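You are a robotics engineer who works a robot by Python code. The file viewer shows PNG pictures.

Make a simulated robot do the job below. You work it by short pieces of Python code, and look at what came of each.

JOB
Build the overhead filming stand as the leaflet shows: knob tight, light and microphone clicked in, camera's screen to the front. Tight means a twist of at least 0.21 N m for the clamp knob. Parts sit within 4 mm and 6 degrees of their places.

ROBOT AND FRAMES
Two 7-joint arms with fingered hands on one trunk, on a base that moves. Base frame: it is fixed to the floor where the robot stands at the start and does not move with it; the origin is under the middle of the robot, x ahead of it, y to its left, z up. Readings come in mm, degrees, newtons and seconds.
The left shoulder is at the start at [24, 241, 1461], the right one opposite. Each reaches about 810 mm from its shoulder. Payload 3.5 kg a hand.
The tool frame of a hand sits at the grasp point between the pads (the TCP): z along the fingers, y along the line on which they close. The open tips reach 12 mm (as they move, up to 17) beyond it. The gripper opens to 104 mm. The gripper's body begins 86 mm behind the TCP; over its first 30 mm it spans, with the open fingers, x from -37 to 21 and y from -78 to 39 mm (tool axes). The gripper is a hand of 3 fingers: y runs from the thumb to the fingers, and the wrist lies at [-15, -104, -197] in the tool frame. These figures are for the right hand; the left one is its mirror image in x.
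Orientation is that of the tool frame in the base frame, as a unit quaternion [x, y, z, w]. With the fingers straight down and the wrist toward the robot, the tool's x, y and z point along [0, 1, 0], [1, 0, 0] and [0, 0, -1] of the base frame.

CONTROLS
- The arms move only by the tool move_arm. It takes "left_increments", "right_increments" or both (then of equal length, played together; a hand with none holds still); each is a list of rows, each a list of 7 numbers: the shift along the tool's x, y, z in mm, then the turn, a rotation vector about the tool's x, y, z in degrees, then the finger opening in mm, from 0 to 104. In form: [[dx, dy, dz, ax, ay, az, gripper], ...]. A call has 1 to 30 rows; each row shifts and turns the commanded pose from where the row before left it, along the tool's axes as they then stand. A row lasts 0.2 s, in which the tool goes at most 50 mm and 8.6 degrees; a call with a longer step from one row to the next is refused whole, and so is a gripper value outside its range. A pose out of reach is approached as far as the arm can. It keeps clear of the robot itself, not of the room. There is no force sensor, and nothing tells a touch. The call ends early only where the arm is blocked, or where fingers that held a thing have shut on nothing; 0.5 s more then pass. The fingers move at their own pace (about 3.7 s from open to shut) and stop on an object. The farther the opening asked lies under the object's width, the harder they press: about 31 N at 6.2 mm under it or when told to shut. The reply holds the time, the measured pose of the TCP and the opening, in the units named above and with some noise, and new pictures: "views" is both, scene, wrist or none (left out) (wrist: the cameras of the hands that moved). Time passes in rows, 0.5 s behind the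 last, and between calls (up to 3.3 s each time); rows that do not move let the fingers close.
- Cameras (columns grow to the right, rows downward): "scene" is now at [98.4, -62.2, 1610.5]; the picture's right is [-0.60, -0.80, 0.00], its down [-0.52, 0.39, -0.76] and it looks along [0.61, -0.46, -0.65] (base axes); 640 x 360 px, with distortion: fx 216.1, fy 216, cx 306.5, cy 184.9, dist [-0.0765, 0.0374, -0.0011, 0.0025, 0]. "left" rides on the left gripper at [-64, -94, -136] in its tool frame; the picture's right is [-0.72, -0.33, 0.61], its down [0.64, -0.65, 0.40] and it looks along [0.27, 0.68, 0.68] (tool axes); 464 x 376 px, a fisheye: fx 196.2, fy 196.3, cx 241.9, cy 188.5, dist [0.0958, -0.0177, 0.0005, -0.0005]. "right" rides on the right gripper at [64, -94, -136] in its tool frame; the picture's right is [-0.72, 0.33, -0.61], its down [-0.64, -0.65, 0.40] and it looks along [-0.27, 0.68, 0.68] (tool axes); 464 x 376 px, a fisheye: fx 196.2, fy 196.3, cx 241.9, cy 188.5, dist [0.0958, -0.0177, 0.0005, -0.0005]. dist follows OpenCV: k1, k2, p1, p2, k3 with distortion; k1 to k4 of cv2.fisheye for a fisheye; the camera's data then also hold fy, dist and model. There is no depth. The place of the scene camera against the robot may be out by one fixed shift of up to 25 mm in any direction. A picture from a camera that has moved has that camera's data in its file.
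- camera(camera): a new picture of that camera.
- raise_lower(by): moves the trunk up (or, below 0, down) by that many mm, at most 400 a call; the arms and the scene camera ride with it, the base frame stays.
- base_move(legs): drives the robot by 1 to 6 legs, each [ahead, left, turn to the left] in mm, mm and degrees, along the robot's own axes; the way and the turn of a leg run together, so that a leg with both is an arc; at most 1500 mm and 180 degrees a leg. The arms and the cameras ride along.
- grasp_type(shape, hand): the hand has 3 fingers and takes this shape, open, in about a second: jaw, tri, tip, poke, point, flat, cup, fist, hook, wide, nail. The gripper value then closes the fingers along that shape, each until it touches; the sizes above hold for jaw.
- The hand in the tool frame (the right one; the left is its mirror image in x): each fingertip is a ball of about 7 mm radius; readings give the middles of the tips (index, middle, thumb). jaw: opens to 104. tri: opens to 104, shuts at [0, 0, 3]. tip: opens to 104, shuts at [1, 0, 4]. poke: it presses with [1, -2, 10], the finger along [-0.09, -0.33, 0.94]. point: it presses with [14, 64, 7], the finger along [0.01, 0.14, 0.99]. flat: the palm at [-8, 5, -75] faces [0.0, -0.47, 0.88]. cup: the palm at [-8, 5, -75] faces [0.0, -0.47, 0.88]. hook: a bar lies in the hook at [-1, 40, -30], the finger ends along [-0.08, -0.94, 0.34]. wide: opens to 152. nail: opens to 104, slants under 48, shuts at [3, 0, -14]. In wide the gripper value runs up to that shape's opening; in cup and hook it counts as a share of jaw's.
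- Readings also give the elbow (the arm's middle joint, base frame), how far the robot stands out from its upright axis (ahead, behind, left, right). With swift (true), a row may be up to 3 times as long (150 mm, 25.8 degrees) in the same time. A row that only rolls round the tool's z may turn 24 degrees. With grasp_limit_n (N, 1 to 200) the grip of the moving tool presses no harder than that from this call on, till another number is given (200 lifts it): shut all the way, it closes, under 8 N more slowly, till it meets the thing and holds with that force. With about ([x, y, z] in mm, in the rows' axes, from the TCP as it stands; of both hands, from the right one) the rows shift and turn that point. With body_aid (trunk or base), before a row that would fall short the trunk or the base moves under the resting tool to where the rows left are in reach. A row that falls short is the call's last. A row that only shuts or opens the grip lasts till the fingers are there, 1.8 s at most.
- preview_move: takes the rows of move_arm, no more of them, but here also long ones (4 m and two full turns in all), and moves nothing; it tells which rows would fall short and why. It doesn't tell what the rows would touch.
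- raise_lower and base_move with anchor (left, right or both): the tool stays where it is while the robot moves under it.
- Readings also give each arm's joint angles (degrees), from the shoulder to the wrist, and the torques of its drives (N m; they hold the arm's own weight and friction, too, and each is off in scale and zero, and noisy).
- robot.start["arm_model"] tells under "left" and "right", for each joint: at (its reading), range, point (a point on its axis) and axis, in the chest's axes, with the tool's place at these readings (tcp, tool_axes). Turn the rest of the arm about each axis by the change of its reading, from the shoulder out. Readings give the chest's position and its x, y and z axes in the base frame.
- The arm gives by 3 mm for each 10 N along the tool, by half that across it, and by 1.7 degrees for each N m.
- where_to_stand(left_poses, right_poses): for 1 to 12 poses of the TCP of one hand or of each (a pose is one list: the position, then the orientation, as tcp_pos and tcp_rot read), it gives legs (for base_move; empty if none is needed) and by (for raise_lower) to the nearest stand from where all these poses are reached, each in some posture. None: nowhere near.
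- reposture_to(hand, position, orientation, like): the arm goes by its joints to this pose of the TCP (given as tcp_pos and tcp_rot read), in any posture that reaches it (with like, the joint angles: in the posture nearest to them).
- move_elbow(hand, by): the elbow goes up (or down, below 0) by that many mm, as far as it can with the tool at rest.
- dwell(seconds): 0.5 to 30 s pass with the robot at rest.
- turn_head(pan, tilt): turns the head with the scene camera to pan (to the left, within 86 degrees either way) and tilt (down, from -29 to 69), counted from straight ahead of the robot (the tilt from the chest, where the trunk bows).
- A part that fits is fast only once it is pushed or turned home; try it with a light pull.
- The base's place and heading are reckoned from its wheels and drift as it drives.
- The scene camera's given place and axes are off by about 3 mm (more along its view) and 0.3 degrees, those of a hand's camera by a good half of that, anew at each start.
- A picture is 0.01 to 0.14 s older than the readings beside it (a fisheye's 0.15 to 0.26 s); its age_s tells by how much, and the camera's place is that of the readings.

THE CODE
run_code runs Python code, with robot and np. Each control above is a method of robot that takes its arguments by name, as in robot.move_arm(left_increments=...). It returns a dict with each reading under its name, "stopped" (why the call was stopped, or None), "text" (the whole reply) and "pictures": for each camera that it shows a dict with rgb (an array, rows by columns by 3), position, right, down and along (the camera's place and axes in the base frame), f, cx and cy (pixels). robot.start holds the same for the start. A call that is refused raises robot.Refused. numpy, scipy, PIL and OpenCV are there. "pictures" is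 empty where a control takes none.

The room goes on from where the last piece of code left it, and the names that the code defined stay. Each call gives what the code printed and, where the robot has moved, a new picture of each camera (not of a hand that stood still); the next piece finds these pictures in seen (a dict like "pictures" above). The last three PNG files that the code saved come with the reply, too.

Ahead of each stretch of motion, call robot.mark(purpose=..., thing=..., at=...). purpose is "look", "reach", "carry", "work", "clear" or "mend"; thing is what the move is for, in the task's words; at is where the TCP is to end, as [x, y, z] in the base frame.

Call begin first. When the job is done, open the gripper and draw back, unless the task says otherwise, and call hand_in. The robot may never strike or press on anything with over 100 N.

Request:
begin()

```text
The code runs in /workdir/runs/start0.
clock: 0.0
left_tcp_pos: [471.1, -40.0, 1228.6]
left_tcp_rot: [0.707, 0.707, -0.001, 0.001]
left_opening: 103.8
left_shape: jaw
left_fingertips: [[-6.1, 57.1, 3.1], [10.8, 59.3, 4.1], [0.2, -59.2, 1.0]]
left_joint angles: [101.3, 5.0, -108.4, 95.0, -119.2, 73.8, -81.4]
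left_joint torques: [13.41, 0.13, 4.96, -1.58, -0.59, 0.01, -0.14]
left_elbow: [322.0, 242.7, 1507.0]
right_tcp_pos: [319.9, -422.1, 1048.0]
right_tcp_rot: [0.707, 0.707, 0.0, 0.0]
right_opening: 103.6
right_shape: jaw
right_fingertips: [[5.6, 57.8, 2.2], [-11.6, 59.1, 3.9], [0.0, -58.9, 1.2]]
right_joint angles: [-42.4, 87.2, -3.4, 117.8, 13.6, -29.0, 75.3]
right_joint torques: [4.72, 6.5, 4.29, 1.23, -0.31, 0.21, 0.02]
right_elbow: [34.1, -543.3, 1429.2]
trunk travel left (down, up): [-555.0, 199.0]
robot x, y, heading: [1.5, -0.9, -0.2]
stands out: [547.0, 240.0, 305.0, 606.0]
chest position: [4.3, -0.3, 1460.1]
chest axes: [[0.9999, 0.0, -0.0111], [0.0, 1.0, 0.0], [0.0111, 0.0, 0.9999]]
head pan, tilt: [-36.8, 40.4]
at 0 s; pictures: scene, right, left
```

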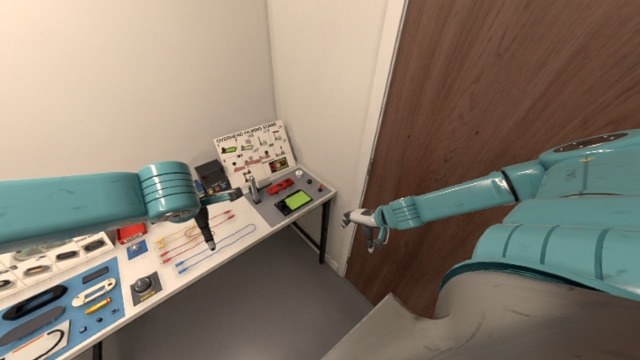

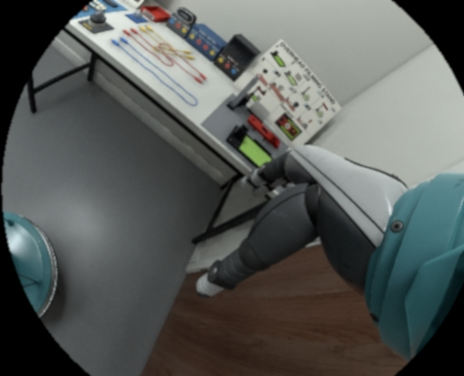

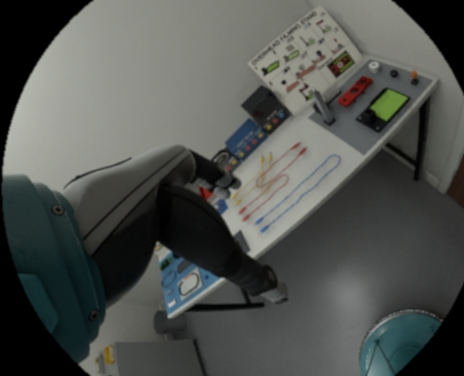

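```python
from PIL import Image
import cv2, json
s=robot.start
print(s.keys())
for k,p in s['pictures'].items():
    print(k,{kk:(vv if kk!='rgb' else vv.shape) for kk,vv in p.items()})
print(s['arm_model'])
def crop(p,box,sc,name):
    im=Image.fromarray(p['rgb']).crop(box); im=im.resize((int(im.width*sc),int(im.height*sc)),Image.LANCZOS); im.save(name)
crop(s['pictures']['scene'],(190,105,350,235),6,'a.png')
crop(s['pictures']['left'],(240,0,450,160),5,'b.png')
crop(s['pictures']['right'],(190,30,350,190),6,'c.png')
```

```text
dict_keys(['stopped', 'text', 'clock', 'left_tcp_pos', 'left_tcp_rot', 'left_opening', 'left_shape', 'left_fingertips', 'left_joint angles', 'left_joint torques', 'left_elbow', 'right_tcp_pos', 'right_tcp_rot', 'right_opening', 'right_shape', 'right_fingertips', 'right_joint angles', 'right_joint torques', 'right_elbow', 'trunk travel left (down, up)', 'robot x, y, heading', 'stands out', 'chest position', 'chest axes', 'head pan, tilt', 'pictures', 'arm_model'])
scene {'position': array([  98.4,  -62.2, 1610.5]), 'right': array([-0.5983, -0.8012,  0.    ]), 'down': array([-0.519 ,  0.3876, -0.7619]), 'along': array([ 0.6104, -0.4559, -0.6477]), 'f': 216.1, 'cx': 306.5, 'cy': 184.9, 'fy': 216.0, 'dist': array([-0.0765,  0.0374, -0.0011,  0.0025,  0.    ]), 'model': 'radial', 'age_s': 0.128, 'rgb': (360, 640, 3)}
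right {'position': array([ 227. , -356.5, 1183.9]), 'right': array([ 0.3261, -0.72  ,  0.6126]), 'down': array([-0.6531, -0.6401, -0.4047]), 'along': array([ 0.6834, -0.2681, -0.6789]), 'f': 196.2, 'cx': 241.9, 'cy': 188.5, 'fy': 196.3, 'dist': array([ 0.0958, -0.0177,  0.0005, -0.0005]), 'model': 'fisheye', 'age_s': 0.181, 'rgb': (376, 464, 3)}
left {'position': array([ 376.5, -103.4, 1365.4]), 'right': array([-0.3266, -0.7183, -0.6143]), 'down': array([-0.6527,  0.6416, -0.403 ]), 'along': array([ 0.6835,  0.2693, -0.6784]), 'f': 196.2, 'cx': 241.9, 'cy': 188.5, 'fy': 196.3, 'dist': array([ 0.0958, -0.0177,  0.0005, -0.0005]), 'model': 'fisheye', 'age_s': 0.185, 'rgb': (376, 464, 3)}
{'left': {'at': [101.26, 5.0, -108.36, 94.95, -119.19, 73.79, -81.44], 'range': [[-66.0, 170.0], [-23.0, 147.0], [-147.0, 147.0], [2.0, 144.0], [-164.0, 164.0], [-115.0, 115.0], [-172.0, 172.0]], 'point': [[20.0, 173.5, 0.0], [20.0, 240.5, 0.0], [108.4, 248.4, 17.6], [318.8, 239.6, 50.3], [352.2, 155.2, 27.6], [363.1, -24.6, -30.7], [396.7, -24.6, -74.3]], 'axis': [[0.0, -1.0, 0.0], [-0.1953, 0.0, 0.9807], [-0.977, -0.0871, -0.1946], [0.1585, 0.3137, -0.9362], [-0.0577, 0.9495, 0.3084], [0.7832, -0.1485, 0.6038], [-0.6106, -0.0002, 0.7919]], 'slides': [False, False, False, False, False, False, False], 'tcp': [469.8, -39.6, -226.8], 'tool_axes': [[-0.0004, 1.0, 0.0], [0.9999, 0.0004, 0.011], [0.011, 0.0, -0.9999]]}, 'right': {'at': [-42.43, 87.2, -3.44, 117.8, 13.59, -28.95, 75.26], 'range': [[-66.0, 170.0], [-23.0, 147.0], [-147.0, 147.0], [2.0, 144.0], [-164.0, 164.0], [-115.0, 115.0], [-172.0, 172.0]], 'point': [[20.0, -173.5, 0.0], [20.0, -240.5, 0.0], [17.0, -330.9, -3.3], [30.1, -541.7, -31.5], [94.8, -525.3, -97.1], [214.4, -436.6, -214.1], [247.9, -436.6, -257.6]], 'axis': [[0.0, -1.0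, 0.0], [-0.7381, 0.0, 0.6746], [-0.0329, -0.9988, -0.036], [0.7169, -0.0487, 0.6955], [0.6314, 0.4684, -0.618], [0.7663, -0.2546, 0.5899], [0.6101, 0.0003, -0.7923]], 'slides': [False, False, False, False, False, False, False], 'tcp': [320.8, -421.5, -410.2], 'tool_axes': [[-0.0001, 1.0, 0.0003], [0.9999, 0.0001, 0.0104], [0.0104, 0.0003, -0.9999]]}}
at 0 s; pictures: a.png, b.png, c.png
```

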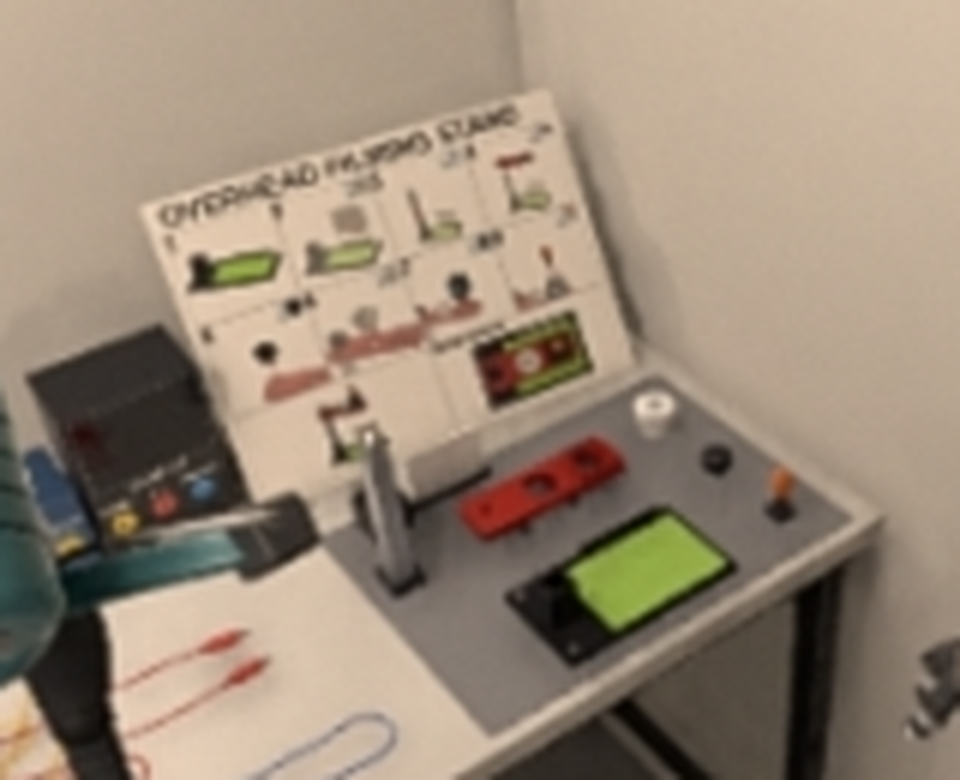

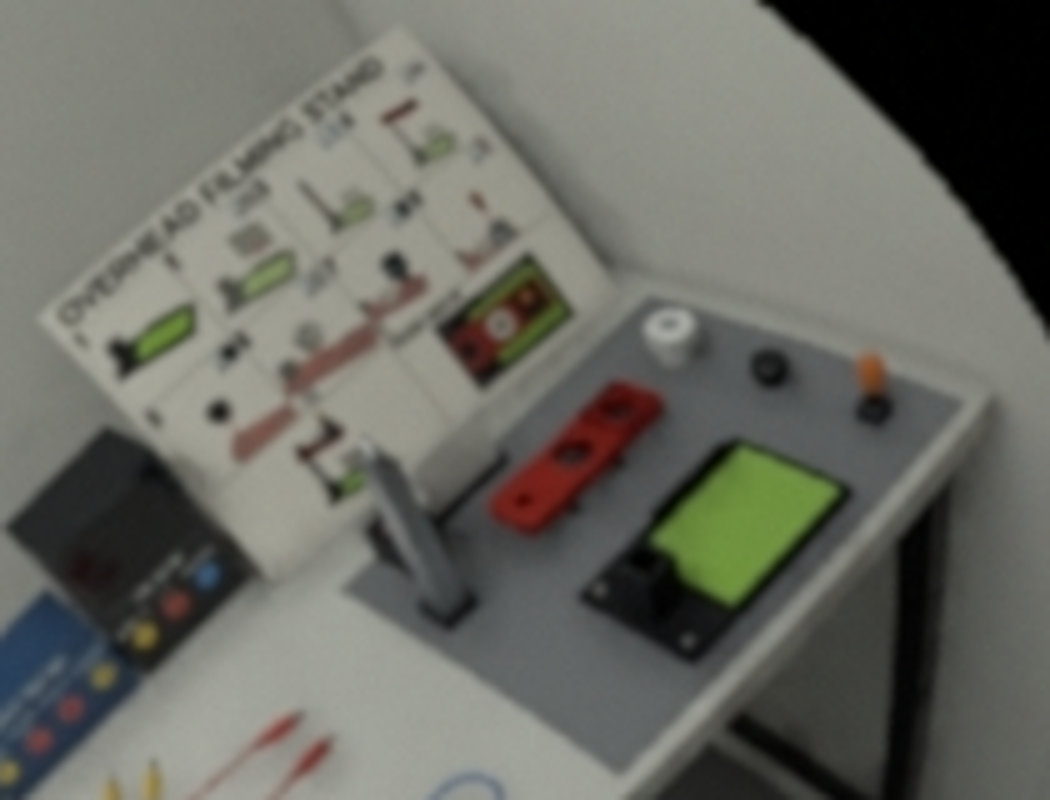

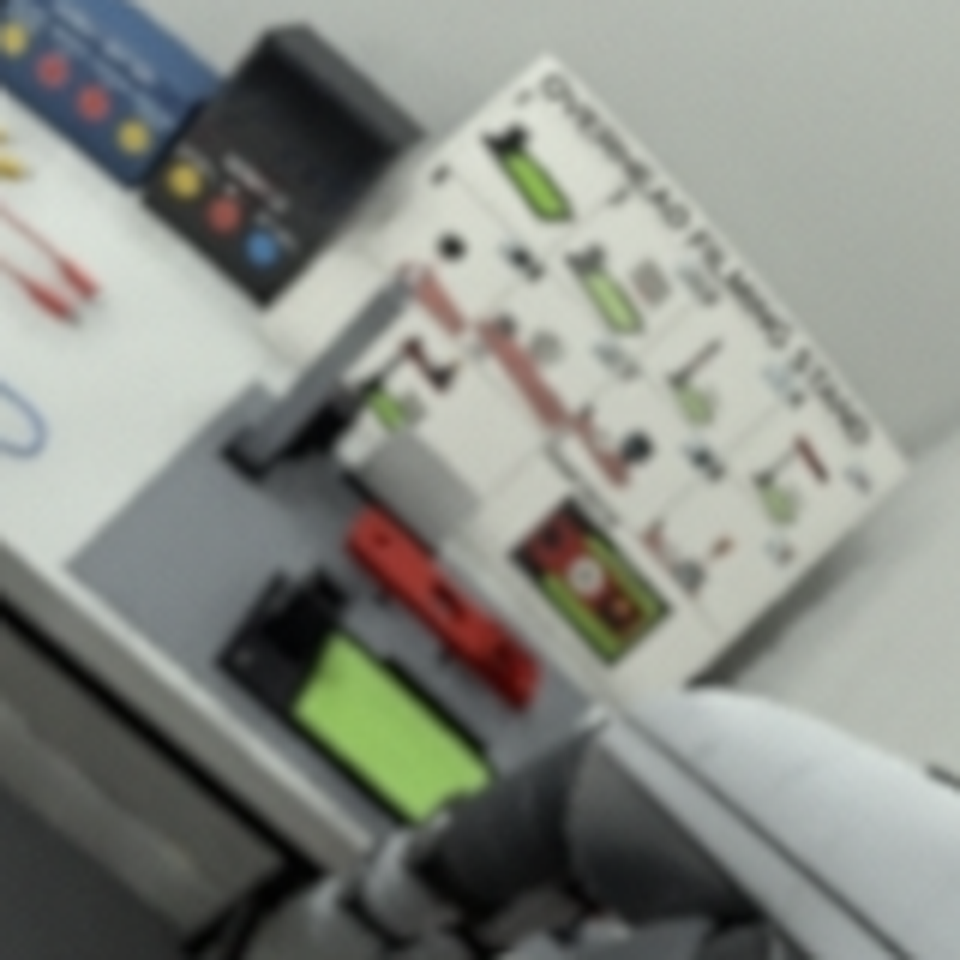

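```python
from scipy.spatial.transform import Rotation as Rot, Slerp
from scipy.optimize import least_squares
np.set_printoptions(precision=1,suppress=True,linewidth=160)
def K(p): return np.array([[p['f'],0,p['cx']],[0,p['fy'],p['cy']],[0,0,1.]])
def RC(p): return np.array([p['right'],p['down'],p['along']]).T
def ray(p,uv):
    pt=np.array(uv,float).reshape(-1,1,2)
    if p['model']=='fisheye': n=cv2.fisheye.undistortPoints(pt,K(p),np.array(p['dist'],float))
    else: n=cv2.undistortPointsIter(pt,K(p),np.array(p['dist'],float),None,None,(3,100,1e-9)) if hasattr(cv2,'undistortPointsIter') else cv2.undistortPoints(pt,K(p),np.array(p['dist'],float))
    n=n.reshape(-1,2); d=np.c_[n,np.ones(len(n))]@RC(p).T
    d/=np.linalg.norm(d,axis=1)[:,None]
    return d[0] if len(d)==1 else d
def proj(p,X):
    X=np.array(X,float); sh=X.shape
    c=(X.reshape(-1,3)-p['position'])@RC(p)
    k=p['dist']
    if p['model']=='fisheye':
        r=np.hypot(c[:,0],c[:,1])+1e-12; th=np.arctan2(r,c[:,2])
        td=th*(1+k[0]*th**2+k[1]*th**4+k[2]*th**6+k[3]*th**8)
        x=c[:,0]/r*td; y=c[:,1]/r*td
    else:
        a=c[:,0]/c[:,2]; b=c[:,1]/c[:,2]; r2=a*a+b*b
        q=1+k[0]*r2+k[1]*r2**2+k[4]*r2**3
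        x=a*q+2*k[2]*a*b+k[3]*(r2+2*a*a); y=b*q+k[2]*(r2+2*b*b)+2*k[3]*a*b
    return np.c_[p['f']*x+p['cx'],p['fy']*y+p['cy']].reshape(sh[:-1]+(2,))
def onz(p,uv,z):
    d=ray(p,uv); o=np.array(p['position'])
    if d.ndim==1: return o+d*(z-o[2])/d[2]
    return o+d*((z-o[2])/d[:,2])[:,None]
def tri(obs):
    A=np.zeros((3,3)); b=np.zeros(3)
    for p,uv in obs:
        d=ray(p,uv); M=np.eye(3)-np.outer(d,d); A+=M; b+=M@p['position']
    X=np.linalg.solve(A,b)
    return X,[np.round(proj(p,X)-uv,1).tolist() for p,uv in obs]
def uc(box,sc,u,v): return np.array([box[0]+(u+.5)/sc-.5,box[1]+(v+.5)/sc-.5])
P0=s['pictures']
A=lambda u,v:(P0['scene'],uc((190,105),6,u,v)); B=lambda u,v:(P0['left'],uc((240,0),5,u,v)); C=lambda u,v:(P0['right'],uc((190,30),6,u,v))
for n,o in dict(mat_fl=[A(488,735),B(620,775),C(68,568)],mat_bl=[A(322,540),B(343,590),C(256,381)],mat_fr=[A(853,518),B(965,402)],
  tab_fr=[A(884,512),B(995,388)],leaf_tl=[A(140,205),B(38,318),C(549,54)],leaf_tr=[A(547,89),B(402,28),C(908,465)],
  base_fl=[A(570,665),B(692,660),C(217,660)],base_fr=[A(737,567),B(852,492)],base_bl=[A(505,598),B(580,597)],post_top=[A(371,433),B(366,445),C(412,270)],light=[A(655,403),B(670,322)],knob=[A(716,458),B(770,366)],mic=[A(782,480),B(871,372)]).items():
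    print(n,*tri(o))
for uv in [(340,276),(375,305),(322,263),(100,358),(290,227)]:
    print(uv,onz(P0['scene'],uv,0))
crop(P0['scene'],(0,0,640,360),2,'a.png')
```

```text
mat_fl [ 697.1 -299.9  810.1] [[-0.7, 2.6], [0.5, -2.2], [1.7, -0.6]]
mat_bl [ 987.5 -286.1  809. ] [[-1.6, 1.8], [1.2, -1.2], [1.7, -0.1]]
mat_fr [ 719.3 -699.3  810. ] [[0.0, 1.4], [-0.5, -2.1]]
tab_fr [ 712.4 -732.3  804.7] [[0.0, 1.4], [-0.6, -2.1]]
leaf_tl [1200.9 -259.8 1067.8] [[-1.7, 1.3], [1.0, -1.0], [1.5, 0.1]]
leaf_tr [1186.8 -673.2 1067.6] [[-1.0, 1.2], [-0.3, -0.7], [1.4, 0.8]]
base_fl [ 718.6 -388.1  814.6] [[-0.8, 2.1], [0.3, -1.4], [2.1, -0.2]]
base_fr [ 736.5 -577.2  805.1] [[-0.1, 1.4], [-0.3, -2.2]]
base_bl [ 846.5 -400.5  783.4] [[-0.4, 1.4], [0.0, -2.2]]
post_top [ 895.5 -321.2  972.9] [[-1.7, 2.2], [0.8, -0.9], [2.9, 0.2]]
light [ 976.7 -660.6  807.2] [[0.3, 0.8], [-0.7, -1.1]]
knob [ 870.5 -657.7  803.7] [[0.2, 1.1], [-0.7, -1.6]]
mic [ 775.8 -660.9  836.5] [[0.1, 1.4], [-0.7, -2.1]]
(340, 276) [ 585.2 -749.3    0. ]
(375, 305) [ 276.8 -797.3    0. ]
(322, 263) [ 754.9 -709.1   -0. ]
(100, 358) [1071.4  766.8    0. ]
(290, 227) [1219.6 -705.9    0. ]
at 0 s; pictures: a.png
```

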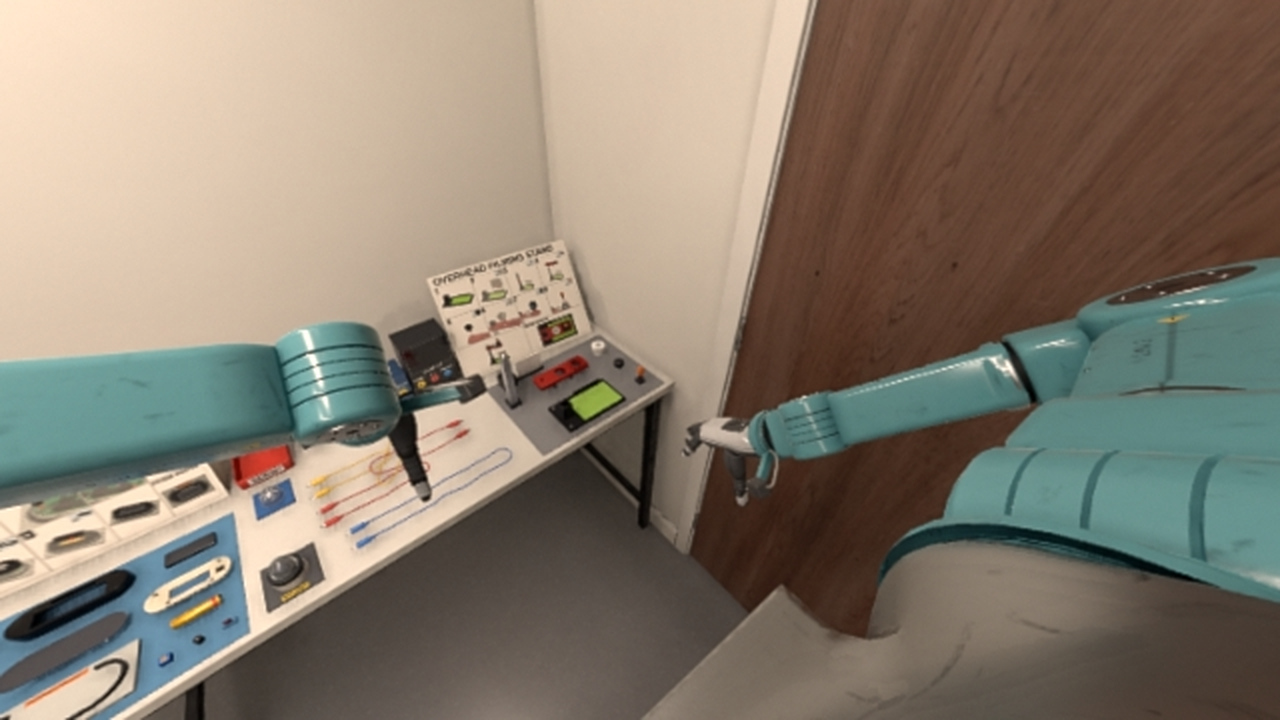

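```python
AM=s['arm_model']
def fk(h,q):
    m=AM[h]; T=np.eye(4); pts=[]
    for i in range(7):
        pt=np.array(m['point'][i]); pts.append(T[:3,:3]@pt+T[:3,3])
        ax=np.array(m['axis'][i]); ax=ax/np.linalg.norm(ax)
        R=Rot.from_rotvec(ax*np.radians(q[i]-m['at'][i])).as_matrix()
        M=np.eye(4); M[:3,:3]=R; M[:3,3]=pt-R@pt; T=T@M
    return T[:3,:3]@np.array(m['tcp'])+T[:3,3], T[:3,:3]@np.array(m['tool_axes']).T, np.array(pts)
for h in ['left','right']:
    p,R,pts=fk(h,AM[h]['at']); w=p+R@np.array([-15 if h=='right' else 15,-104,-197])
    print(p,w,np.linalg.norm(pts[3]-pts[1]),np.linalg.norm(w-pts[3]))
    p,R,pts=fk(h,[0,0,0,2,0,0,0]); print(p,R,pts)
r=robot.preview_move(right_increments=[[200,100,-50,0,0,0,104]]); print(r)
q=[0.7071,0.7071,0,0]
print(robot.where_to_stand(right_poses=[[976,-660,815]+q,[775,-660,830]+q,[960,-330,820]+q,[780,-410,1050]+q,[790,-540,1120]+q]))
print(robot.where_to_stand(left_poses=[[976,-660,815]+q,[775,-660,830]+q,[960,-330,820]+q,[780,-410,1050]+q,[790,-540,1120]+q]))
import time
t=time.time(); r=robot.camera(camera='scene'); print(time.time()-t, r['text'])
```

```text
[ 469.8  -39.6 -226.8] [363.6 -24.6 -31. ] 303.00551150102865 280.067499983504
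[   2.3  225.4 -802.4] [[-0.   0.8 -0.6]
 [ 1.  -0.  -0. ]
 [-0.  -0.6 -0.8]] [[  20.   173.5    0. ]
 [  20.   240.5    0. ]
 [  20.   240.5  -90.5]
 [  48.8  240.5 -301.6]
 [  23.2  240.5 -391.7]
 [  29.8  240.4 -580.9]
 [  31.7  240.4 -635.9]]
[ 320.8 -421.5 -410.2] [ 214.8 -436.6 -214.3] 303.01105590390597 280.3049108479907
[   2.2 -225.5 -802.3] [[-0.   0.8 -0.6]
 [ 1.  -0.  -0. ]
 [-0.  -0.6 -0.8]] [[  20.  -173.5    0. ]
 [  20.  -240.5    0. ]
 [  20.  -240.5  -90.5]
 [  48.8 -240.5 -301.6]
 [  23.2 -240.5 -391.7]
 [  29.8 -240.5 -580.9]
 [  31.7 -240.6 -635.8]]
{'stopped': None, 'text': 'every row is in reach\nright fingertips at the last pose, as now bent (base frame): [[478.0, -215.0, 1094.0], [479.0, -232.0, 1093.0], [361.0, -221.0, 1095.0]]', 'every row is in reach': '', 'right fingertips at the last pose, as now bent (base frame)': [[478.0, -215.0, 1094.0], [479.0, -232.0, 1093.0], [361.0, -221.0, 1095.0]], 'pictures': {}}
{'stopped': None, 'text': 'legs: [[300.0, -225.0, 0.0]]\nby: -500.0', 'legs': [[300.0, -225.0, 0.0]], 'by': -500.0, 'pictures': {}}
{'stopped': None, 'text': 'legs: [[300.0, -450.0, 0.0], [0.0, 0.0, -30.0]]\nby: -400.0', 'legs': [[300.0, -450.0, 0.0], [0.0, 0.0, -30.0]], 'by': -400.0, 'pictures': {}}
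0.6843152046203613 taken
at 0 s; pictures: scene
```

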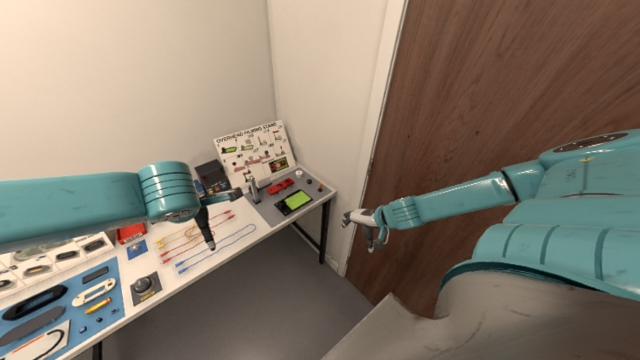

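```python
def shot(cam,n=8):
    ps=[robot.camera(camera=cam)['pictures'][cam] for i in range(n)]
    p=dict(ps[-1]); p['rgbf']=np.mean([q['rgb'].astype(np.float32) for q in ps],0); p['rgb']=np.clip(p['rgbf']+.5,0,255).astype(np.uint8)
    for k in ['position','right','down','along']: p[k]=np.mean([q[k] for q in ps],0)
    p['sd']=np.std([q['position'] for q in ps],0)
    return p
def sharpen(im,sig=1.0,amt=1.0):
    return im+amt*(im-cv2.GaussianBlur(im,(0,0),sig))
def rect(p,O,U,V,w,h,amt=1.0,gam=1.0):
    jj,ii=np.meshgrid(np.arange(w),np.arange(h))
    X=np.array(O,float)+jj[...,None]*np.array(U,float)+ii[...,None]*np.array(V,float)
    uv=proj(p,X).astype(np.float32)
    im=p.get('rgbf',p['rgb'].astype(np.float32))
    out=cv2.remap(sharpen(im,1.0,amt),uv[...,0],uv[...,1],cv2.INTER_CUBIC)
    return (255*(np.clip(out,0,255)/255)**gam).astype(np.uint8)
def save(a,n): Image.fromarray(a).save(n)
S0={c:shot(c,12) for c in ['scene','left','right']}
print([S0[c]['sd'] for c in S0])
def zoom(p,box,sc,name=None,amt=1.0,gam=0.7):
    im=sharpen(p.get('rgbf',p['rgb'].astype(np.float32)),1.0,amt)[box[1]:box[3],box[0]:box[2]]
    im=cv2.resize(im,None,fx=sc,fy=sc,interpolation=cv2.INTER_CUBIC)
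    o=(255*(np.clip(im,0,255)/255)**gam).astype(np.uint8)
    if name: save(o,name)
    return o
zoom(S0['scene'],(200,110,350,235),7,'a.png')
zoom(S0['right'],(210,30,350,180),7,'b.png',amt=2)
zoom(S0['left'],(240,0,464,376),3,'c.png',amt=2)
```

```text
[array([0., 0., 0.]), array([0., 0., 0.]), array([0., 0., 0.])]
at 0 s; pictures: a.png, b.png, c.png
```

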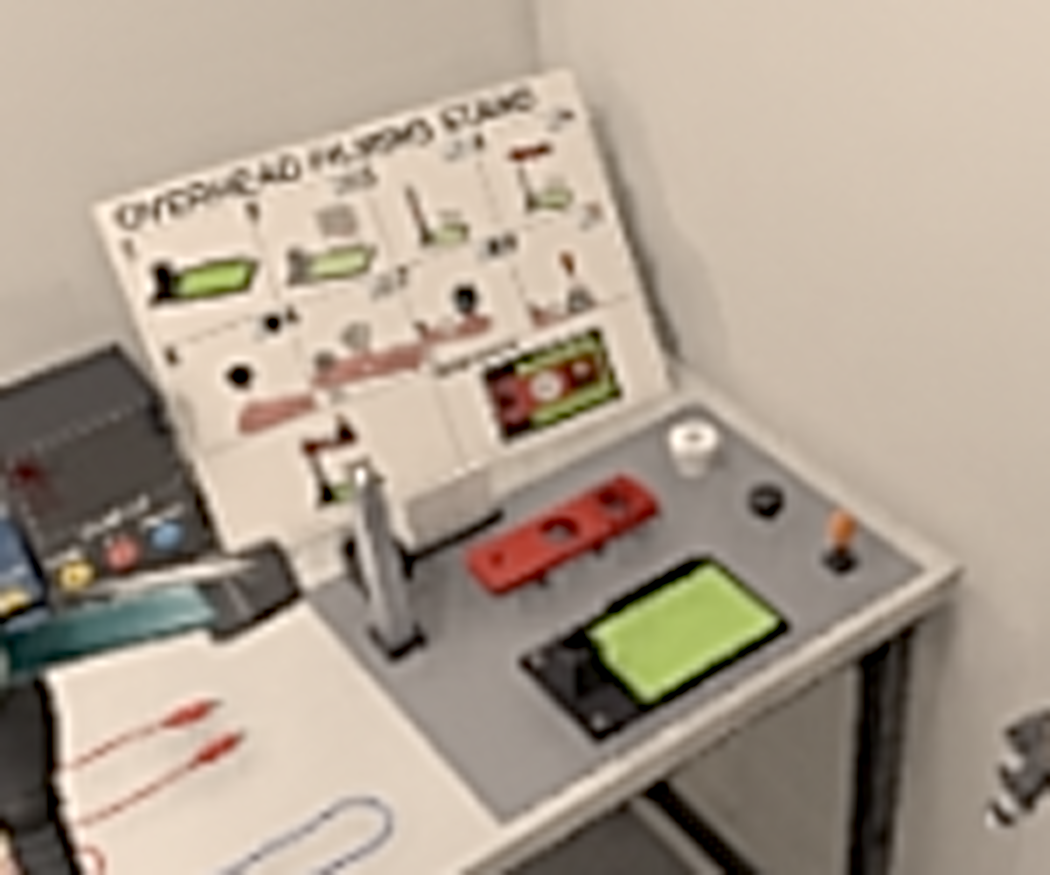

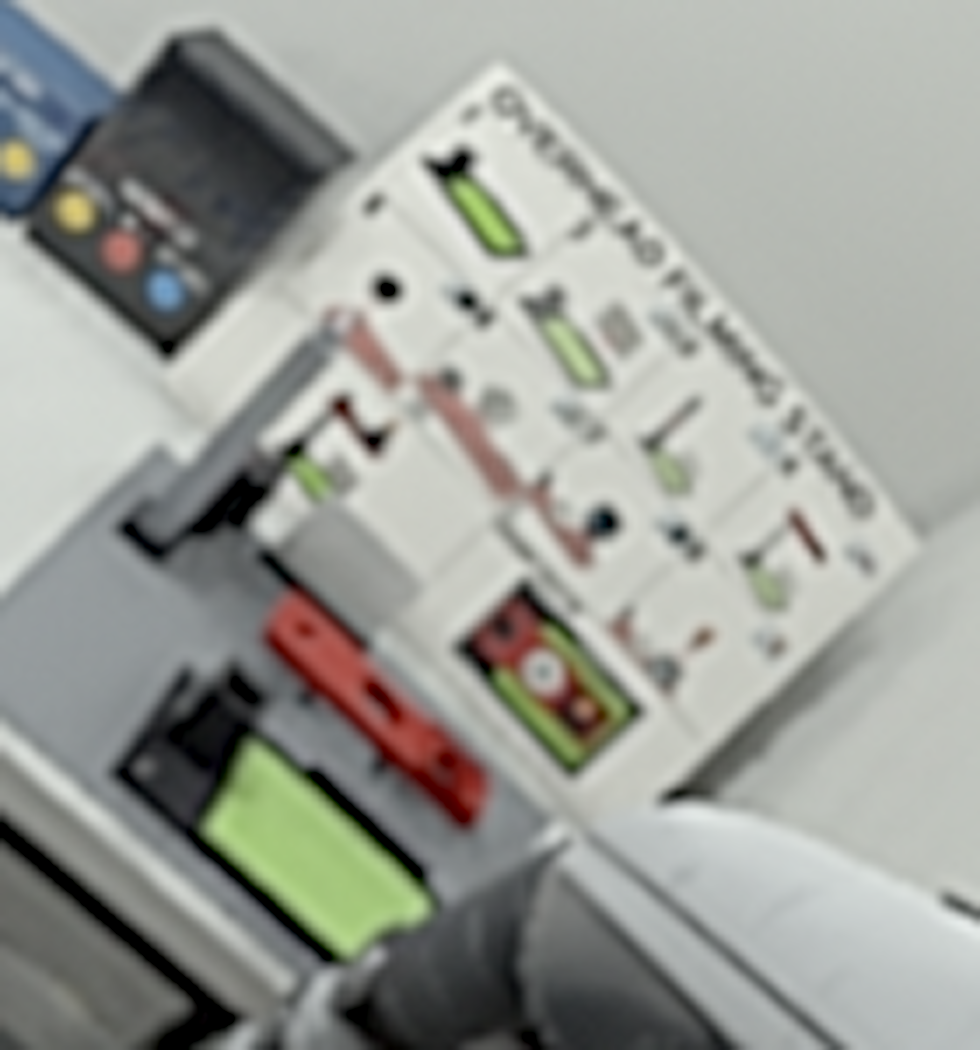

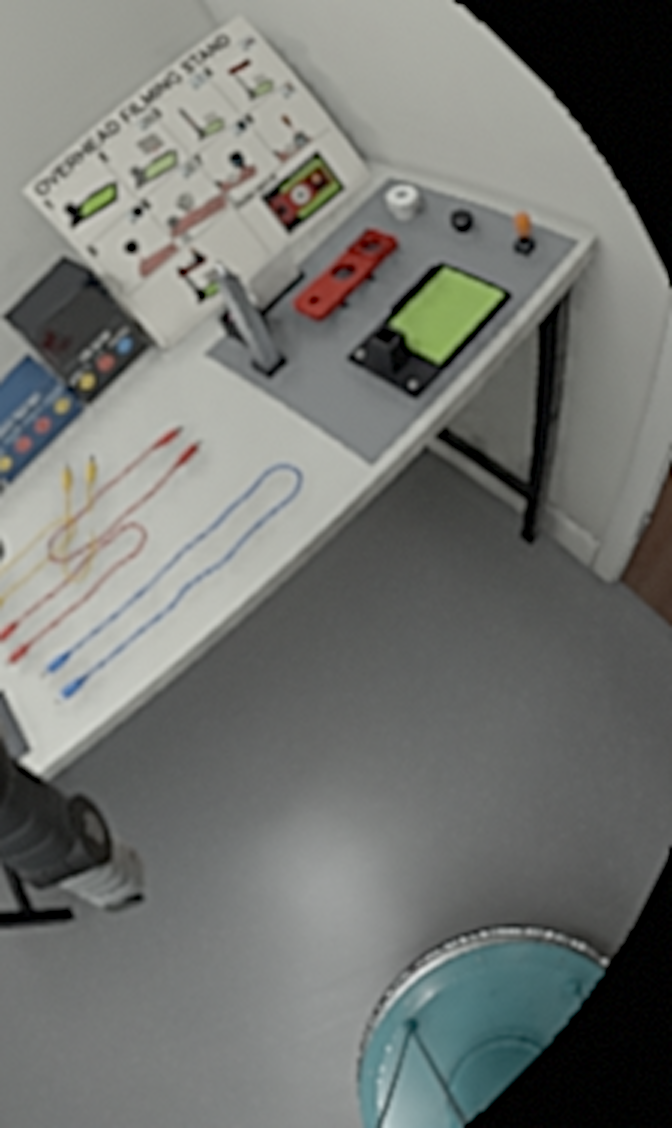

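```python
L=lambda u,v:uc((240,0),3,u,v)
for uv in [(612,585),(530,542),(425,452),(668,620),(360,1070),(530,926),(420,965),(605,958)]:
    print(uv,onz(S0['left'],L(*uv),0),onz(S0['left'],L(*uv),200))
for uv in [(186,272),(140,372),(194,241)]:
    print(uv,onz(S0['right'],uv,0))
for n,o in dict(mat_fl=[B(620,775),C(68,568)],mat_bl=[B(343,590),C(256,381)],leaf_tl=[B(38,318),C(549,54)],leaf_tr=[B(402,28),C(908,465)],base_fl=[B(692,660),C(217,660)],post_top=[B(366,445),C(412,270)]).items(): print(n,*tri(o))
def Rdown(yaw): return Rot.from_euler('z',yaw,degrees=True).as_matrix()@np.array([[0,1,0],[1,0,0],[0,0,-1.]]).T
def Rz(a): return Rot.from_euler('z',a,degrees=True).as_matrix()
def wrist(h,p,R): return np.array(p)+R@np.array([-15 if h=='right' else 15,-104,-197])
def shoulder(h,st): return np.array([st[0],st[1],st[3]])+Rz(st[2])@np.array([22,241 if h=='left' else -241,0])
T=dict(card=[990,-430,850],slot=[850,-510,860],post=[900,-320,930],sock=[790,-410,950],bar=[930,-500,820],barp=[795,-470,960],knob=[880,-660,810],knobp=[790,-410,980],light=[980,-660,815],cam=[975,-335,820],camp=[800,-540,1000],mic=[780,-665,830],micp=[800,-540,1050])
for st in [(420,-230,0,1250),(450,-260,0,1250),(450,-280,-15,1250),(470,-330,-35,1250),(470,-400,-50,1250)]:
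    print(st,shoulder('right',st))
    for h in ['left','right']:
        print(' ',h,{k:int(np.linalg.norm(wrist(h,v,Rdown(0))-shoulder(h,st))) for k,v in T.items()})
```

```text
(612, 585) [ 541.7 -734.2    0. ] [ 517.5 -641.8  200. ]
(530, 542) [ 735.7 -678.5    0. ] [ 683.1 -594.3  200. ]
(425, 452) [1078.2 -685.5    0. ] [ 975.4 -600.2  200. ]
(668, 620) [ 405.7 -766.9    0. ] [ 401.4 -669.7  200. ]
(360, 1070) [ 72.1 249.5   0. ] [116.7 197.8 200. ]
(530, 926) [ 142.9 -169.     0. ] [ 177.1 -159.4  200. ]
(420, 965) [200.6  45.6   0. ] [226.4  23.7 200. ]
(605, 958) [   1.2 -253.2    0. ] [  56.2 -231.3  200. ]
(186, 272) [ 551.2 -739.9    0. ]
(140, 372) [ -79.6 -772.8    0. ]
(194, 241) [ 754.1 -686.4    0. ]
mat_fl [ 697.  -296.4  803.3] [[0.0, -0.3], [-0.3, 0.0]]
mat_bl [ 995.1 -280.9  800.6] [[0.0, 0.3], [0.3, -0.0]]
leaf_tl [1208.7 -254.7 1063.8] [[0.0, 0.3], [0.3, -0.1]]
leaf_tr [1173.3 -662.8 1067.8] [[0.0, 0.4], [0.4, -0.0]]
base_fl [ 717.6 -384.5  810.2] [[-0.0, 0.4], [0.4, -0.0]]
post_top [ 896.2 -315.8  968.8] [[0.0, 1.0], [1.0, -0.1]]
(420, -230, 0, 1250) [ 442. -471. 1250.]
  left {'card': 647, 'slot': 621, 'post': 490, 'sock': 484, 'bar': 669, 'barp': 536, 'knob': 775, 'knobp': 479, 'light': 821, 'cam': 589, 'camp': 595, 'mic': 735, 'micp': 593}
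  right {'card': 488, 'slot': 364, 'post': 398, 'sock': 268, 'bar': 451, 'barp': 266, 'knob': 460, 'knobp': 258, 'light': 535, 'cam': 502, 'camp': 272, 'mic': 384, 'micp': 267}
(450, -260, 0, 1250) [ 472. -501. 1250.]
  left {'card': 607, 'slot': 582, 'post': 449, 'sock': 444, 'bar': 629, 'barp': 496, 'knob': 737, 'knobp': 438, 'light': 782, 'cam': 551, 'camp': 555, 'mic': 699, 'micp': 553}
  right {'card': 464, 'slot': 336, 'post': 384, 'sock': 249, 'bar': 424, 'barp': 238, 'knob': 426, 'knobp': 238, 'light': 500, 'cam': 486, 'camp': 236, 'mic': 351, 'micp': 230}
(450, -280, -15, 1250) [ 408.9 -518.5 1250. ]
  left {'card': 544, 'slot': 527, 'post': 384, 'sock': 388, 'bar': 571, 'barp': 441, 'knob': 684, 'knobp': 381, 'light': 724, 'cam': 489, 'camp': 502, 'mic': 653, 'micp': 499}
  right {'card': 523, 'slot': 388, 'post': 445, 'sock': 310, 'bar': 477, 'barp': 298, 'knob': 467, 'knobp': 301, 'light': 547, 'cam': 544, 'camp': 294, 'mic': 383, 'micp': 289}
(470, -330, -35, 1250) [ 349.8 -540.  1250. ]
  left {'card': 425, 'slot': 417, 'post': 263, 'sock': 276, 'bar': 457, 'barp': 329, 'knob': 575, 'knobp': 267, 'light': 607, 'cam': 380, 'camp': 389, 'mic': 554, 'micp': 386}
  right {'card': 581, 'slot': 440, 'post': 506, 'sock': 369, 'bar': 530, 'barp': 357, 'knob': 508, 'knobp': 362, 'light': 593, 'cam': 601, 'camp': 350, 'mic': 419, 'micp': 346}
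(470, -400, -50, 1250) [ 299.5 -571.8 1250. ]
  left {'card': 334, 'slot': 312, 'post': 182, 'sock': 169, 'bar': 358, 'barp': 215, 'knob': 466, 'knobp': 152, 'light': 496, 'cam': 313, 'camp': 269, 'mic': 447, 'micp': 264}
  right {'card': 633, 'slot': 488, 'post': 563, 'sock': 426, 'bar': 578, 'barp': 411, 'knob': 544, 'knobp': 419, 'light': 632, 'cam': 655, 'camp': 400, 'mic': 450, 'micp': 396}
at 0 s; pictures: none, as the robot has not moved
```

```python
def elbow_of(h,w,sw):
    S=np.array([20,240.5 if h=='left' else -240.5,0]); d=w-S; D=np.linalg.norm(d); n=d/D
    a=(303**2-280.2**2+D*D)/(2*D); r=np.sqrt(max(303**2-a*a,0))
    dn=np.array([0,0,-1.]); dn=dn-n*(dn@n); dn/=np.linalg.norm(dn)
    out=np.cross(n,dn)*(1 if h=='left' else -1)
    return S+a*n+r*(np.cos(np.radians(sw))*dn+np.sin(np.radians(sw))*out)
def ik(h,p,R,sw,q0=None):
    # p,R in chest frame
    e=elbow_of(h,wrist(h,p,R),sw)
    def f(q):
        pp,RR,pts=fk(h,q)
        return np.r_[pp-p,200*Rot.from_matrix(RR@R.T).as_rotvec(),0.02*(pts[3]-e)]
    if q0 is None: q0=[20,20,0,90,0,-50,0]
    lo,hi=np.array(AM[h]['range']).T
    r=least_squares(f,np.clip(q0,lo+1,hi-1),bounds=(lo,hi))
    return r.x,np.abs(r.fun[:6]).max(),fk(h,r.x)[2][3]
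def ikw(h,p,R,sw,st,q0=None):
    o=np.array([st[0],st[1],st[3]]); Rb=Rz(st[2])
    q,err,e=ik(h,Rb.T@(np.array(p)-o),Rb.T@R,sw,q0)
    return q,round(err,1),Rb@e+o
st=(443,-235,-10,1300)
for sw in [20,40]:
  print(sw)
  for k,v in dict(T,wait=[820,-560,1020]).items():
    print(k,*ikw('right',v,Rdown(-20 if k in('light','knob','mic') else 0),sw,st))
```

```text
20
card [ 35.1   1.8 -29.   60.6   7.3 -55.7  17.1] 0.0 [ 612.8 -504.4 1067.3]
slot [  6.9  14.7 -14.8 102.5  11.4 -68.3   8.2] 0.0 [ 471.  -554.8 1011.9]
post [ 27.    0.8 -42.2  94.6  -1.4 -83.   33.8] 0.0 [ 577.3 -487.4 1040.7]
sock [  8.3  15.3 -31.9 127.3   1.9 -92.1  26.9] 0.0 [ 475.5 -550.7 1011.6]
bar [ 21.7  10.  -20.6  75.   11.3 -55.8   8.3] 0.0 [ 547.3 -540.5 1032.4]
barp [  5.9  16.6 -18.5 128.3   9.5 -91.4  16.9] 0.0 [ 463.5 -561.6 1012.7]
knob [ 14.4  16.   -1.7  77.4   9.9 -55.2  10. ] 0.0 [ 505.2 -573.6 1026. ]
knobp [ 11.8  14.2 -31.3 130.4   3.4 -98.7  26.6] 0.0 [ 493.8 -548.6 1015.2]
light [ 39.3  12.9 -11.4  41.2  10.7 -43.   11. ] 0.0 [ 616.  -572.4 1089.4]
cam [ 35.3  -6.5 -39.1  52.5  -1.5 -51.8  31.9] 0.0 [ 617.4 -456.9 1070. ]
camp [  9.5  18.4  -3.8 128.6  20.5 -97.5   7.3] 0.0 [ 479.  -580.4 1021.8]
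mic [ -4.5  14.2  10.5 102.   13.1 -62.8   3.2] 0.0 [ 412.2 -554.2 1007.6]
micp [  17.4   19.5   -3.6  131.6   24.2 -107.6   10.3] 0.0 [ 514.9 -592.2 1036.7]
wait [ 15.4  19.5  -2.  124.4  23.6 -99.6   5.7] 0.0 [ 505.4 -591.3 1033.1]
40
card [ 41.    9.4 -47.1  60.6  17.1 -53.5  29.6] 0.0 [ 625.2 -540.2 1085.8]
slot [ 13.1  28.6 -30.4 102.5  16.5 -64.4  25.3] 0.0 [ 482.8 -619.8 1040.9]
post [ 37.8   9.9 -57.4  94.6   9.7 -81.9  49.1] 0.0 [ 610.2 -537.1 1071.5]
sock [ 20.   28.7 -46.5 127.3  10.  -90.2  45.3] 0.0 [ 510.  -619.5 1048.8]
bar [ 27.7  20.1 -38.4  75.   18.1 -52.6  23.3] 0.0 [ 557.9 -587.9 1054.3]
barp [ 13.9  32.3 -31.9 128.3  16.9 -87.2  34.9] 0.0 [ 480.9 -636.7 1050.7]
knob [ 16.7  27.8 -18.6  77.4  15.9 -52.3  25.6] 0.0 [ 500.3 -623.8 1048.1]
knobp [ 23.3  28.  -45.2 130.4  13.  -96.   45.2] 0.0 [ 525.5 -619.2 1054.7]
light [ 41.8  19.2 -30.9  41.2  21.6 -41.   21.5] 0.0 [ 614.6 -595.8 1100.6]
cam [ 41.6  -0.8 -56.8  52.5   9.  -51.2  43.5] 0.0 [ 634.5 -484.1 1085.2]
camp [ 12.7  35.5 -15.2 128.6  29.1 -89.7  24.1] 0.0 [ 472.2 -656.1 1062.3]
mic [ -5.7  29.1  -2.4 102.   16.3 -58.7  21. ] 0.0 [ 398.  -619.4 1034.4]
micp [ 20.6  36.8 -14.7 131.6  34.9 -98.3  27. ] 0.0 [ 501.4 -667.1 1079.7]
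wait [ 18.   36.3 -13.7 124.4  33.3 -90.8  21.8] 0.0 [ 492.3 -663.9 1073.8]
at 0 s; pictures: none, as the robot has not moved
```

```python
robot.mark(purpose="reach",thing="parts of the filming stand (right hand up above the table, elbow clear of the wall)",at=[431,-254,1180])
r=robot.reposture_to(hand='right',position=[431,-254,1180],orientation=Rot.from_matrix(Rdown(10)).as_quat().tolist(),like=[16,22,-4,124,25,-98,9])
print(r['text']); last=r
```

```text
clock: 2.4
left_tcp_pos: [471.1, -40.0, 1228.6]
left_tcp_rot: [0.707, 0.707, -0.001, 0.001]
left_opening: 103.8
left_shape: jaw
left_fingertips: [[-6.1, 57.1, 3.1], [10.8, 59.3, 4.1], [0.2, -59.2, 1.0]]
left_joint angles: [101.2, 5.0, -108.4, 94.9, -119.2, 73.8, -81.4]
left_joint torques: [12.88, 0.33, 5.2, -1.55, -0.56, -0.01, -0.12]
left_elbow: [322.0, 242.7, 1507.0]
right_tcp_pos: [430.3, -253.2, 1181.3]
right_tcp_rot: [0.644, 0.765, 0.0, 0.001]
right_opening: 103.6
right_shape: jaw
right_fingertips: [[5.6, 57.8, 2.2], [-11.6, 59.1, 3.9], [0.0, -58.9, 1.2]]
right_joint angles: [16.2, 24.5, -5.5, 124.7, 26.4, -97.2, 11.0]
right_joint torques: [8.34, 3.06, 2.48, 2.94, -0.12, 0.55, 0.06]
right_elbow: [126.7, -362.6, 1201.7]
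trunk travel left (down, up): [-555.0, 199.0]
robot x, y, heading: [1.5, -0.9, -0.2]
stands out: [547.0, 240.0, 305.0, 430.0]
chest position: [4.3, -0.3, 1460.3]
chest axes: [[0.9999, 0.0, -0.011], [0.0, 1.0, 0.0], [0.011, 0.0, 0.9999]]
head pan, tilt: [-36.8, 40.4]
at 2 s; pictures: scene, right
```

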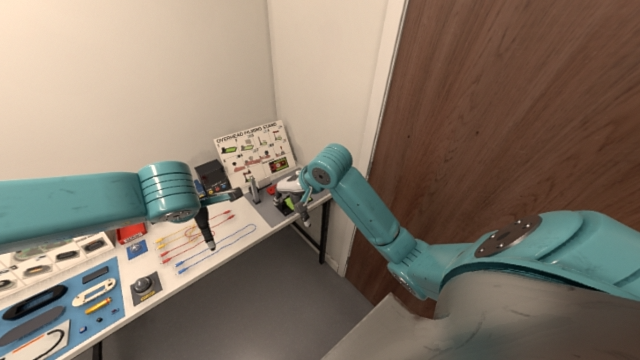

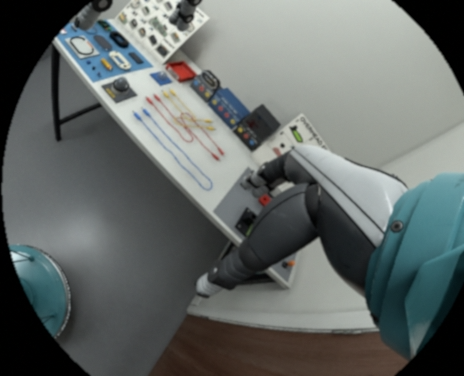

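```python
S1={c:shot(c,6) for c in ['right']}
robot.mark(purpose="reach",thing="parts of the filming stand (drive up to the table)",at=[820,-560,1180])
r=robot.base_move(legs=[[455,-197,-10]])
print(r['text']); last=r
```

```text
clock: 5.8
left_tcp_pos: [892.8, -354.7, 1229.1]
left_tcp_rot: [0.766, 0.643, 0.0, 0.0]
left_opening: 103.8
left_shape: jaw
left_fingertips: [[-6.1, 57.1, 3.1], [10.8, 59.3, 4.1], [0.2, -59.2, 1.0]]
left_joint angles: [101.2, 5.0, -108.4, 95.0, -119.2, 73.8, -81.4]
left_joint torques: [13.35, 0.45, 5.12, -2.07, -0.52, 0.03, -0.18]
left_elbow: [798.0, -51.4, 1507.1]
right_tcp_pos: [815.2, -557.7, 1180.7]
right_tcp_rot: [0.71, 0.704, 0.0, 0.001]
right_opening: 103.6
right_shape: jaw
right_fingertips: [[5.6, 57.8, 2.2], [-11.6, 59.1, 3.9], [0.0, -58.9, 1.2]]
right_joint angles: [16.1, 24.6, -5.4, 124.7, 26.5, -97.1, 11.1]
right_joint torques: [8.68, 3.05, 2.64, 2.95, -0.09, 0.45, 0.04]
right_elbow: [494.2, -610.3, 1203.8]
trunk travel left (down, up): [-555.0, 199.0]
robot x, y, heading: [435.1, -234.0, -10.2]
stands out: [548.0, 240.0, 304.0, 430.0]
chest position: [440.8, -233.7, 1460.8]
chest axes: [[0.9844, -0.1755, -0.0116], [0.1755, 0.9845, 0.0002], [0.0114, -0.0022, 0.9999]]
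head pan, tilt: [-36.7, 40.4]
at 6 s; pictures: scene, right, left
```

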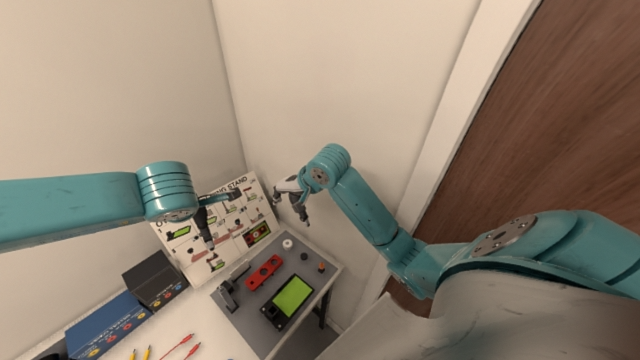

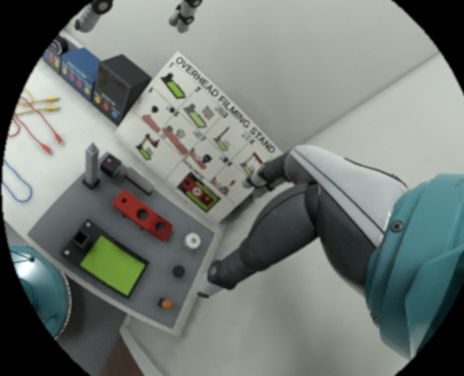

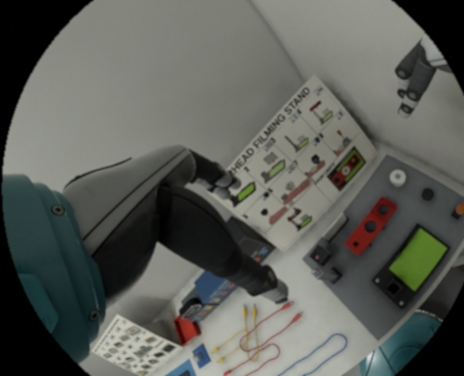

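```python
S2={c:shot(c,8) for c in ['scene','left','right']}
robot.mark(purpose="reach",thing="parts of the filming stand (trunk down to working height)",at=[815,-558,1021])
r=robot.raise_lower(by=-160); print(r['text'])
robot.mark(purpose="look",thing="leaflet and parts of the filming stand",at=[815,-558,1021])
r=robot.turn_head(pan=-22,tilt=52); last=r
S3={c:shot(c,12) for c in ['scene','left','right']}
print(r['right_tcp_pos'],r['left_tcp_pos'])
```

```text
clock: 8.2
left_tcp_pos: [893.8, -353.8, 1070.1]
left_tcp_rot: [0.766, 0.643, 0.001, 0.001]
left_opening: 103.8
left_shape: jaw
left_fingertips: [[-6.1, 57.1, 3.1], [10.8, 59.3, 4.1], [0.2, -59.2, 1.0]]
left_joint angles: [103.1, 5.9, -106.3, 99.3, -120.9, 77.5, -79.2]
left_joint torques: [12.66, -0.33, 4.72, -2.11, -0.7, -0.05, -0.09]
left_elbow: [818.5, -50.7, 1339.8]
right_tcp_pos: [816.0, -558.9, 1022.1]
right_tcp_rot: [0.71, 0.704, 0.0, 0.002]
right_opening: 103.6
right_shape: jaw
right_fingertips: [[5.6, 57.8, 2.2], [-11.6, 59.1, 3.9], [0.0, -58.9, 1.2]]
right_joint angles: [17.2, 32.6, -8.9, 129.0, 30.8, -94.5, 19.0]
right_joint torques: [7.61, 3.06, 3.12, 2.53, -0.33, 0.55, 0.0]
right_elbow: [493.9, -648.6, 1054.4]
trunk travel left (down, up): [-395.0, 359.0]
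robot x, y, heading: [435.2, -234.1, -10.2]
stands out: [547.0, 240.0, 306.0, 471.0]
chest position: [457.5, -236.8, 1301.9]
chest axes: [[0.9825, -0.1752, -0.0634], [0.1756, 0.9845, 0.0], [0.0624, -0.0111, 0.998]]
head pan, tilt: [-36.8, 40.4]
[816.1, -559.6, 1019.7] [894.1, -354.3, 1069.5]
at 9 s; pictures: scene, right, left
```

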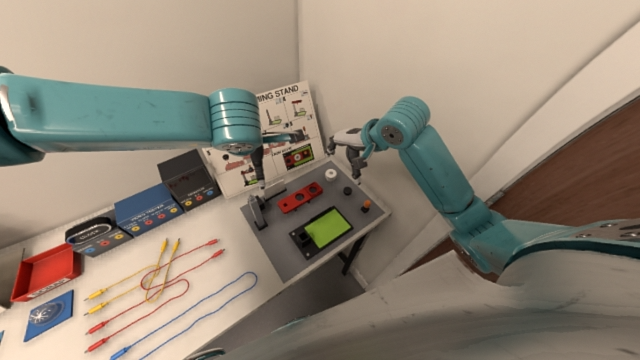

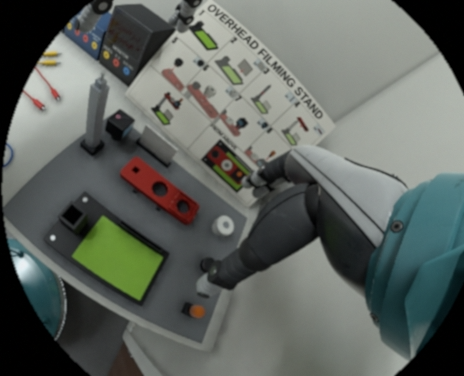

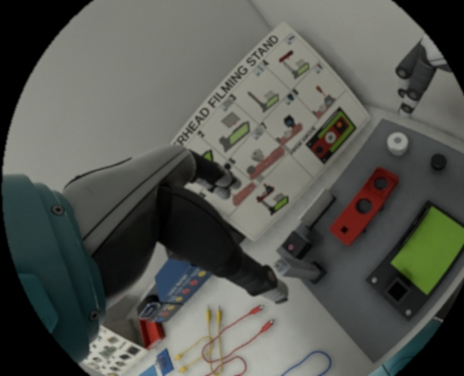

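```python
print(last['text'])
R3,L3=S3['right'],S3['left']
TR=tri([(R3,(335,125)),(L3,(284,21))]);BL=tri([(R3,(126,94)),(L3,(252,241))]);print(TR,BL)
TL=tri([(S2['right'],(178,51)),(S2['scene'],(148,222))]);print(TL)
TR=TR[0];BL=BL[0]
U=np.array([-0.06,-1,0]);U/=np.linalg.norm(U)
W=(TR-BL)@U; TL=TR-U*W; V=BL-TL; H=np.linalg.norm(V); V/=H; print(W,H,V)
k=0.36
save(rect(R3,TL-10*U-10*V,U*k,V*k,1250,1000,amt=2),'a.png')
save(rect(L3,TL-10*U-10*V,U*k,V*k,1250,1000,amt=2.5,gam=0.8),'b.png')
save(rect(R3,[1060,-250,800],[0,-0.4,0],[-0.4,0,0],1250,1000,amt=1.5,gam=0.7),'c.png')
```

```text
clock: 9.4
left_tcp_pos: [894.1, -354.3, 1069.5]
left_tcp_rot: [0.766, 0.643, 0.0, 0.0]
left_opening: 103.8
left_shape: jaw
left_fingertips: [[-6.1, 57.1, 3.1], [10.8, 59.3, 4.1], [0.2, -59.2, 1.0]]
left_joint angles: [103.1, 5.9, -106.3, 99.2, -120.9, 77.5, -79.2]
left_joint torques: [12.91, -0.14, 5.3, -1.72, -0.6, 0.07, -0.16]
left_elbow: [819.0, -52.4, 1340.3]
right_tcp_pos: [816.1, -559.6, 1019.7]
right_tcp_rot: [0.71, 0.704, 0.0, 0.001]
right_opening: 103.6
right_shape: jaw
right_fingertips: [[5.6, 57.8, 2.2], [-11.6, 59.1, 3.9], [0.0, -58.9, 1.2]]
right_joint angles: [17.1, 32.6, -8.9, 128.9, 30.8, -94.5, 19.0]
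right_joint torques: [7.91, 3.42, 3.09, 2.71, -0.23, 0.47, 0.02]
right_elbow: [494.7, -647.0, 1056.0]
trunk travel left (down, up): [-395.0, 359.0]
robot x, y, heading: [435.3, -234.2, -10.2]
stands out: [548.0, 240.0, 306.0, 471.0]
chest position: [458.0, -237.0, 1301.8]
chest axes: [[0.9825, -0.1752, -0.0638], [0.1755, 0.9845, 0.0], [0.0628, -0.0112, 0.998]]
head pan, tilt: [-22.0, 52.1]
(array([1177.2, -672.5, 1066.5]), [[1.1, -0.2], [0.2, 1.2]]) (array([1081.6, -238.6,  775.9]), [[-1.2, -0.0], [-0.0, -1.2]])
(array([1188.7, -274.1, 1078.7]), [[2.8, -1.1], [0.2, 2.3]])
427.38282157253724 314.9087032184601 [-0.4  0.  -0.9]
at 9 s; pictures: a.png, b.png, c.png
```

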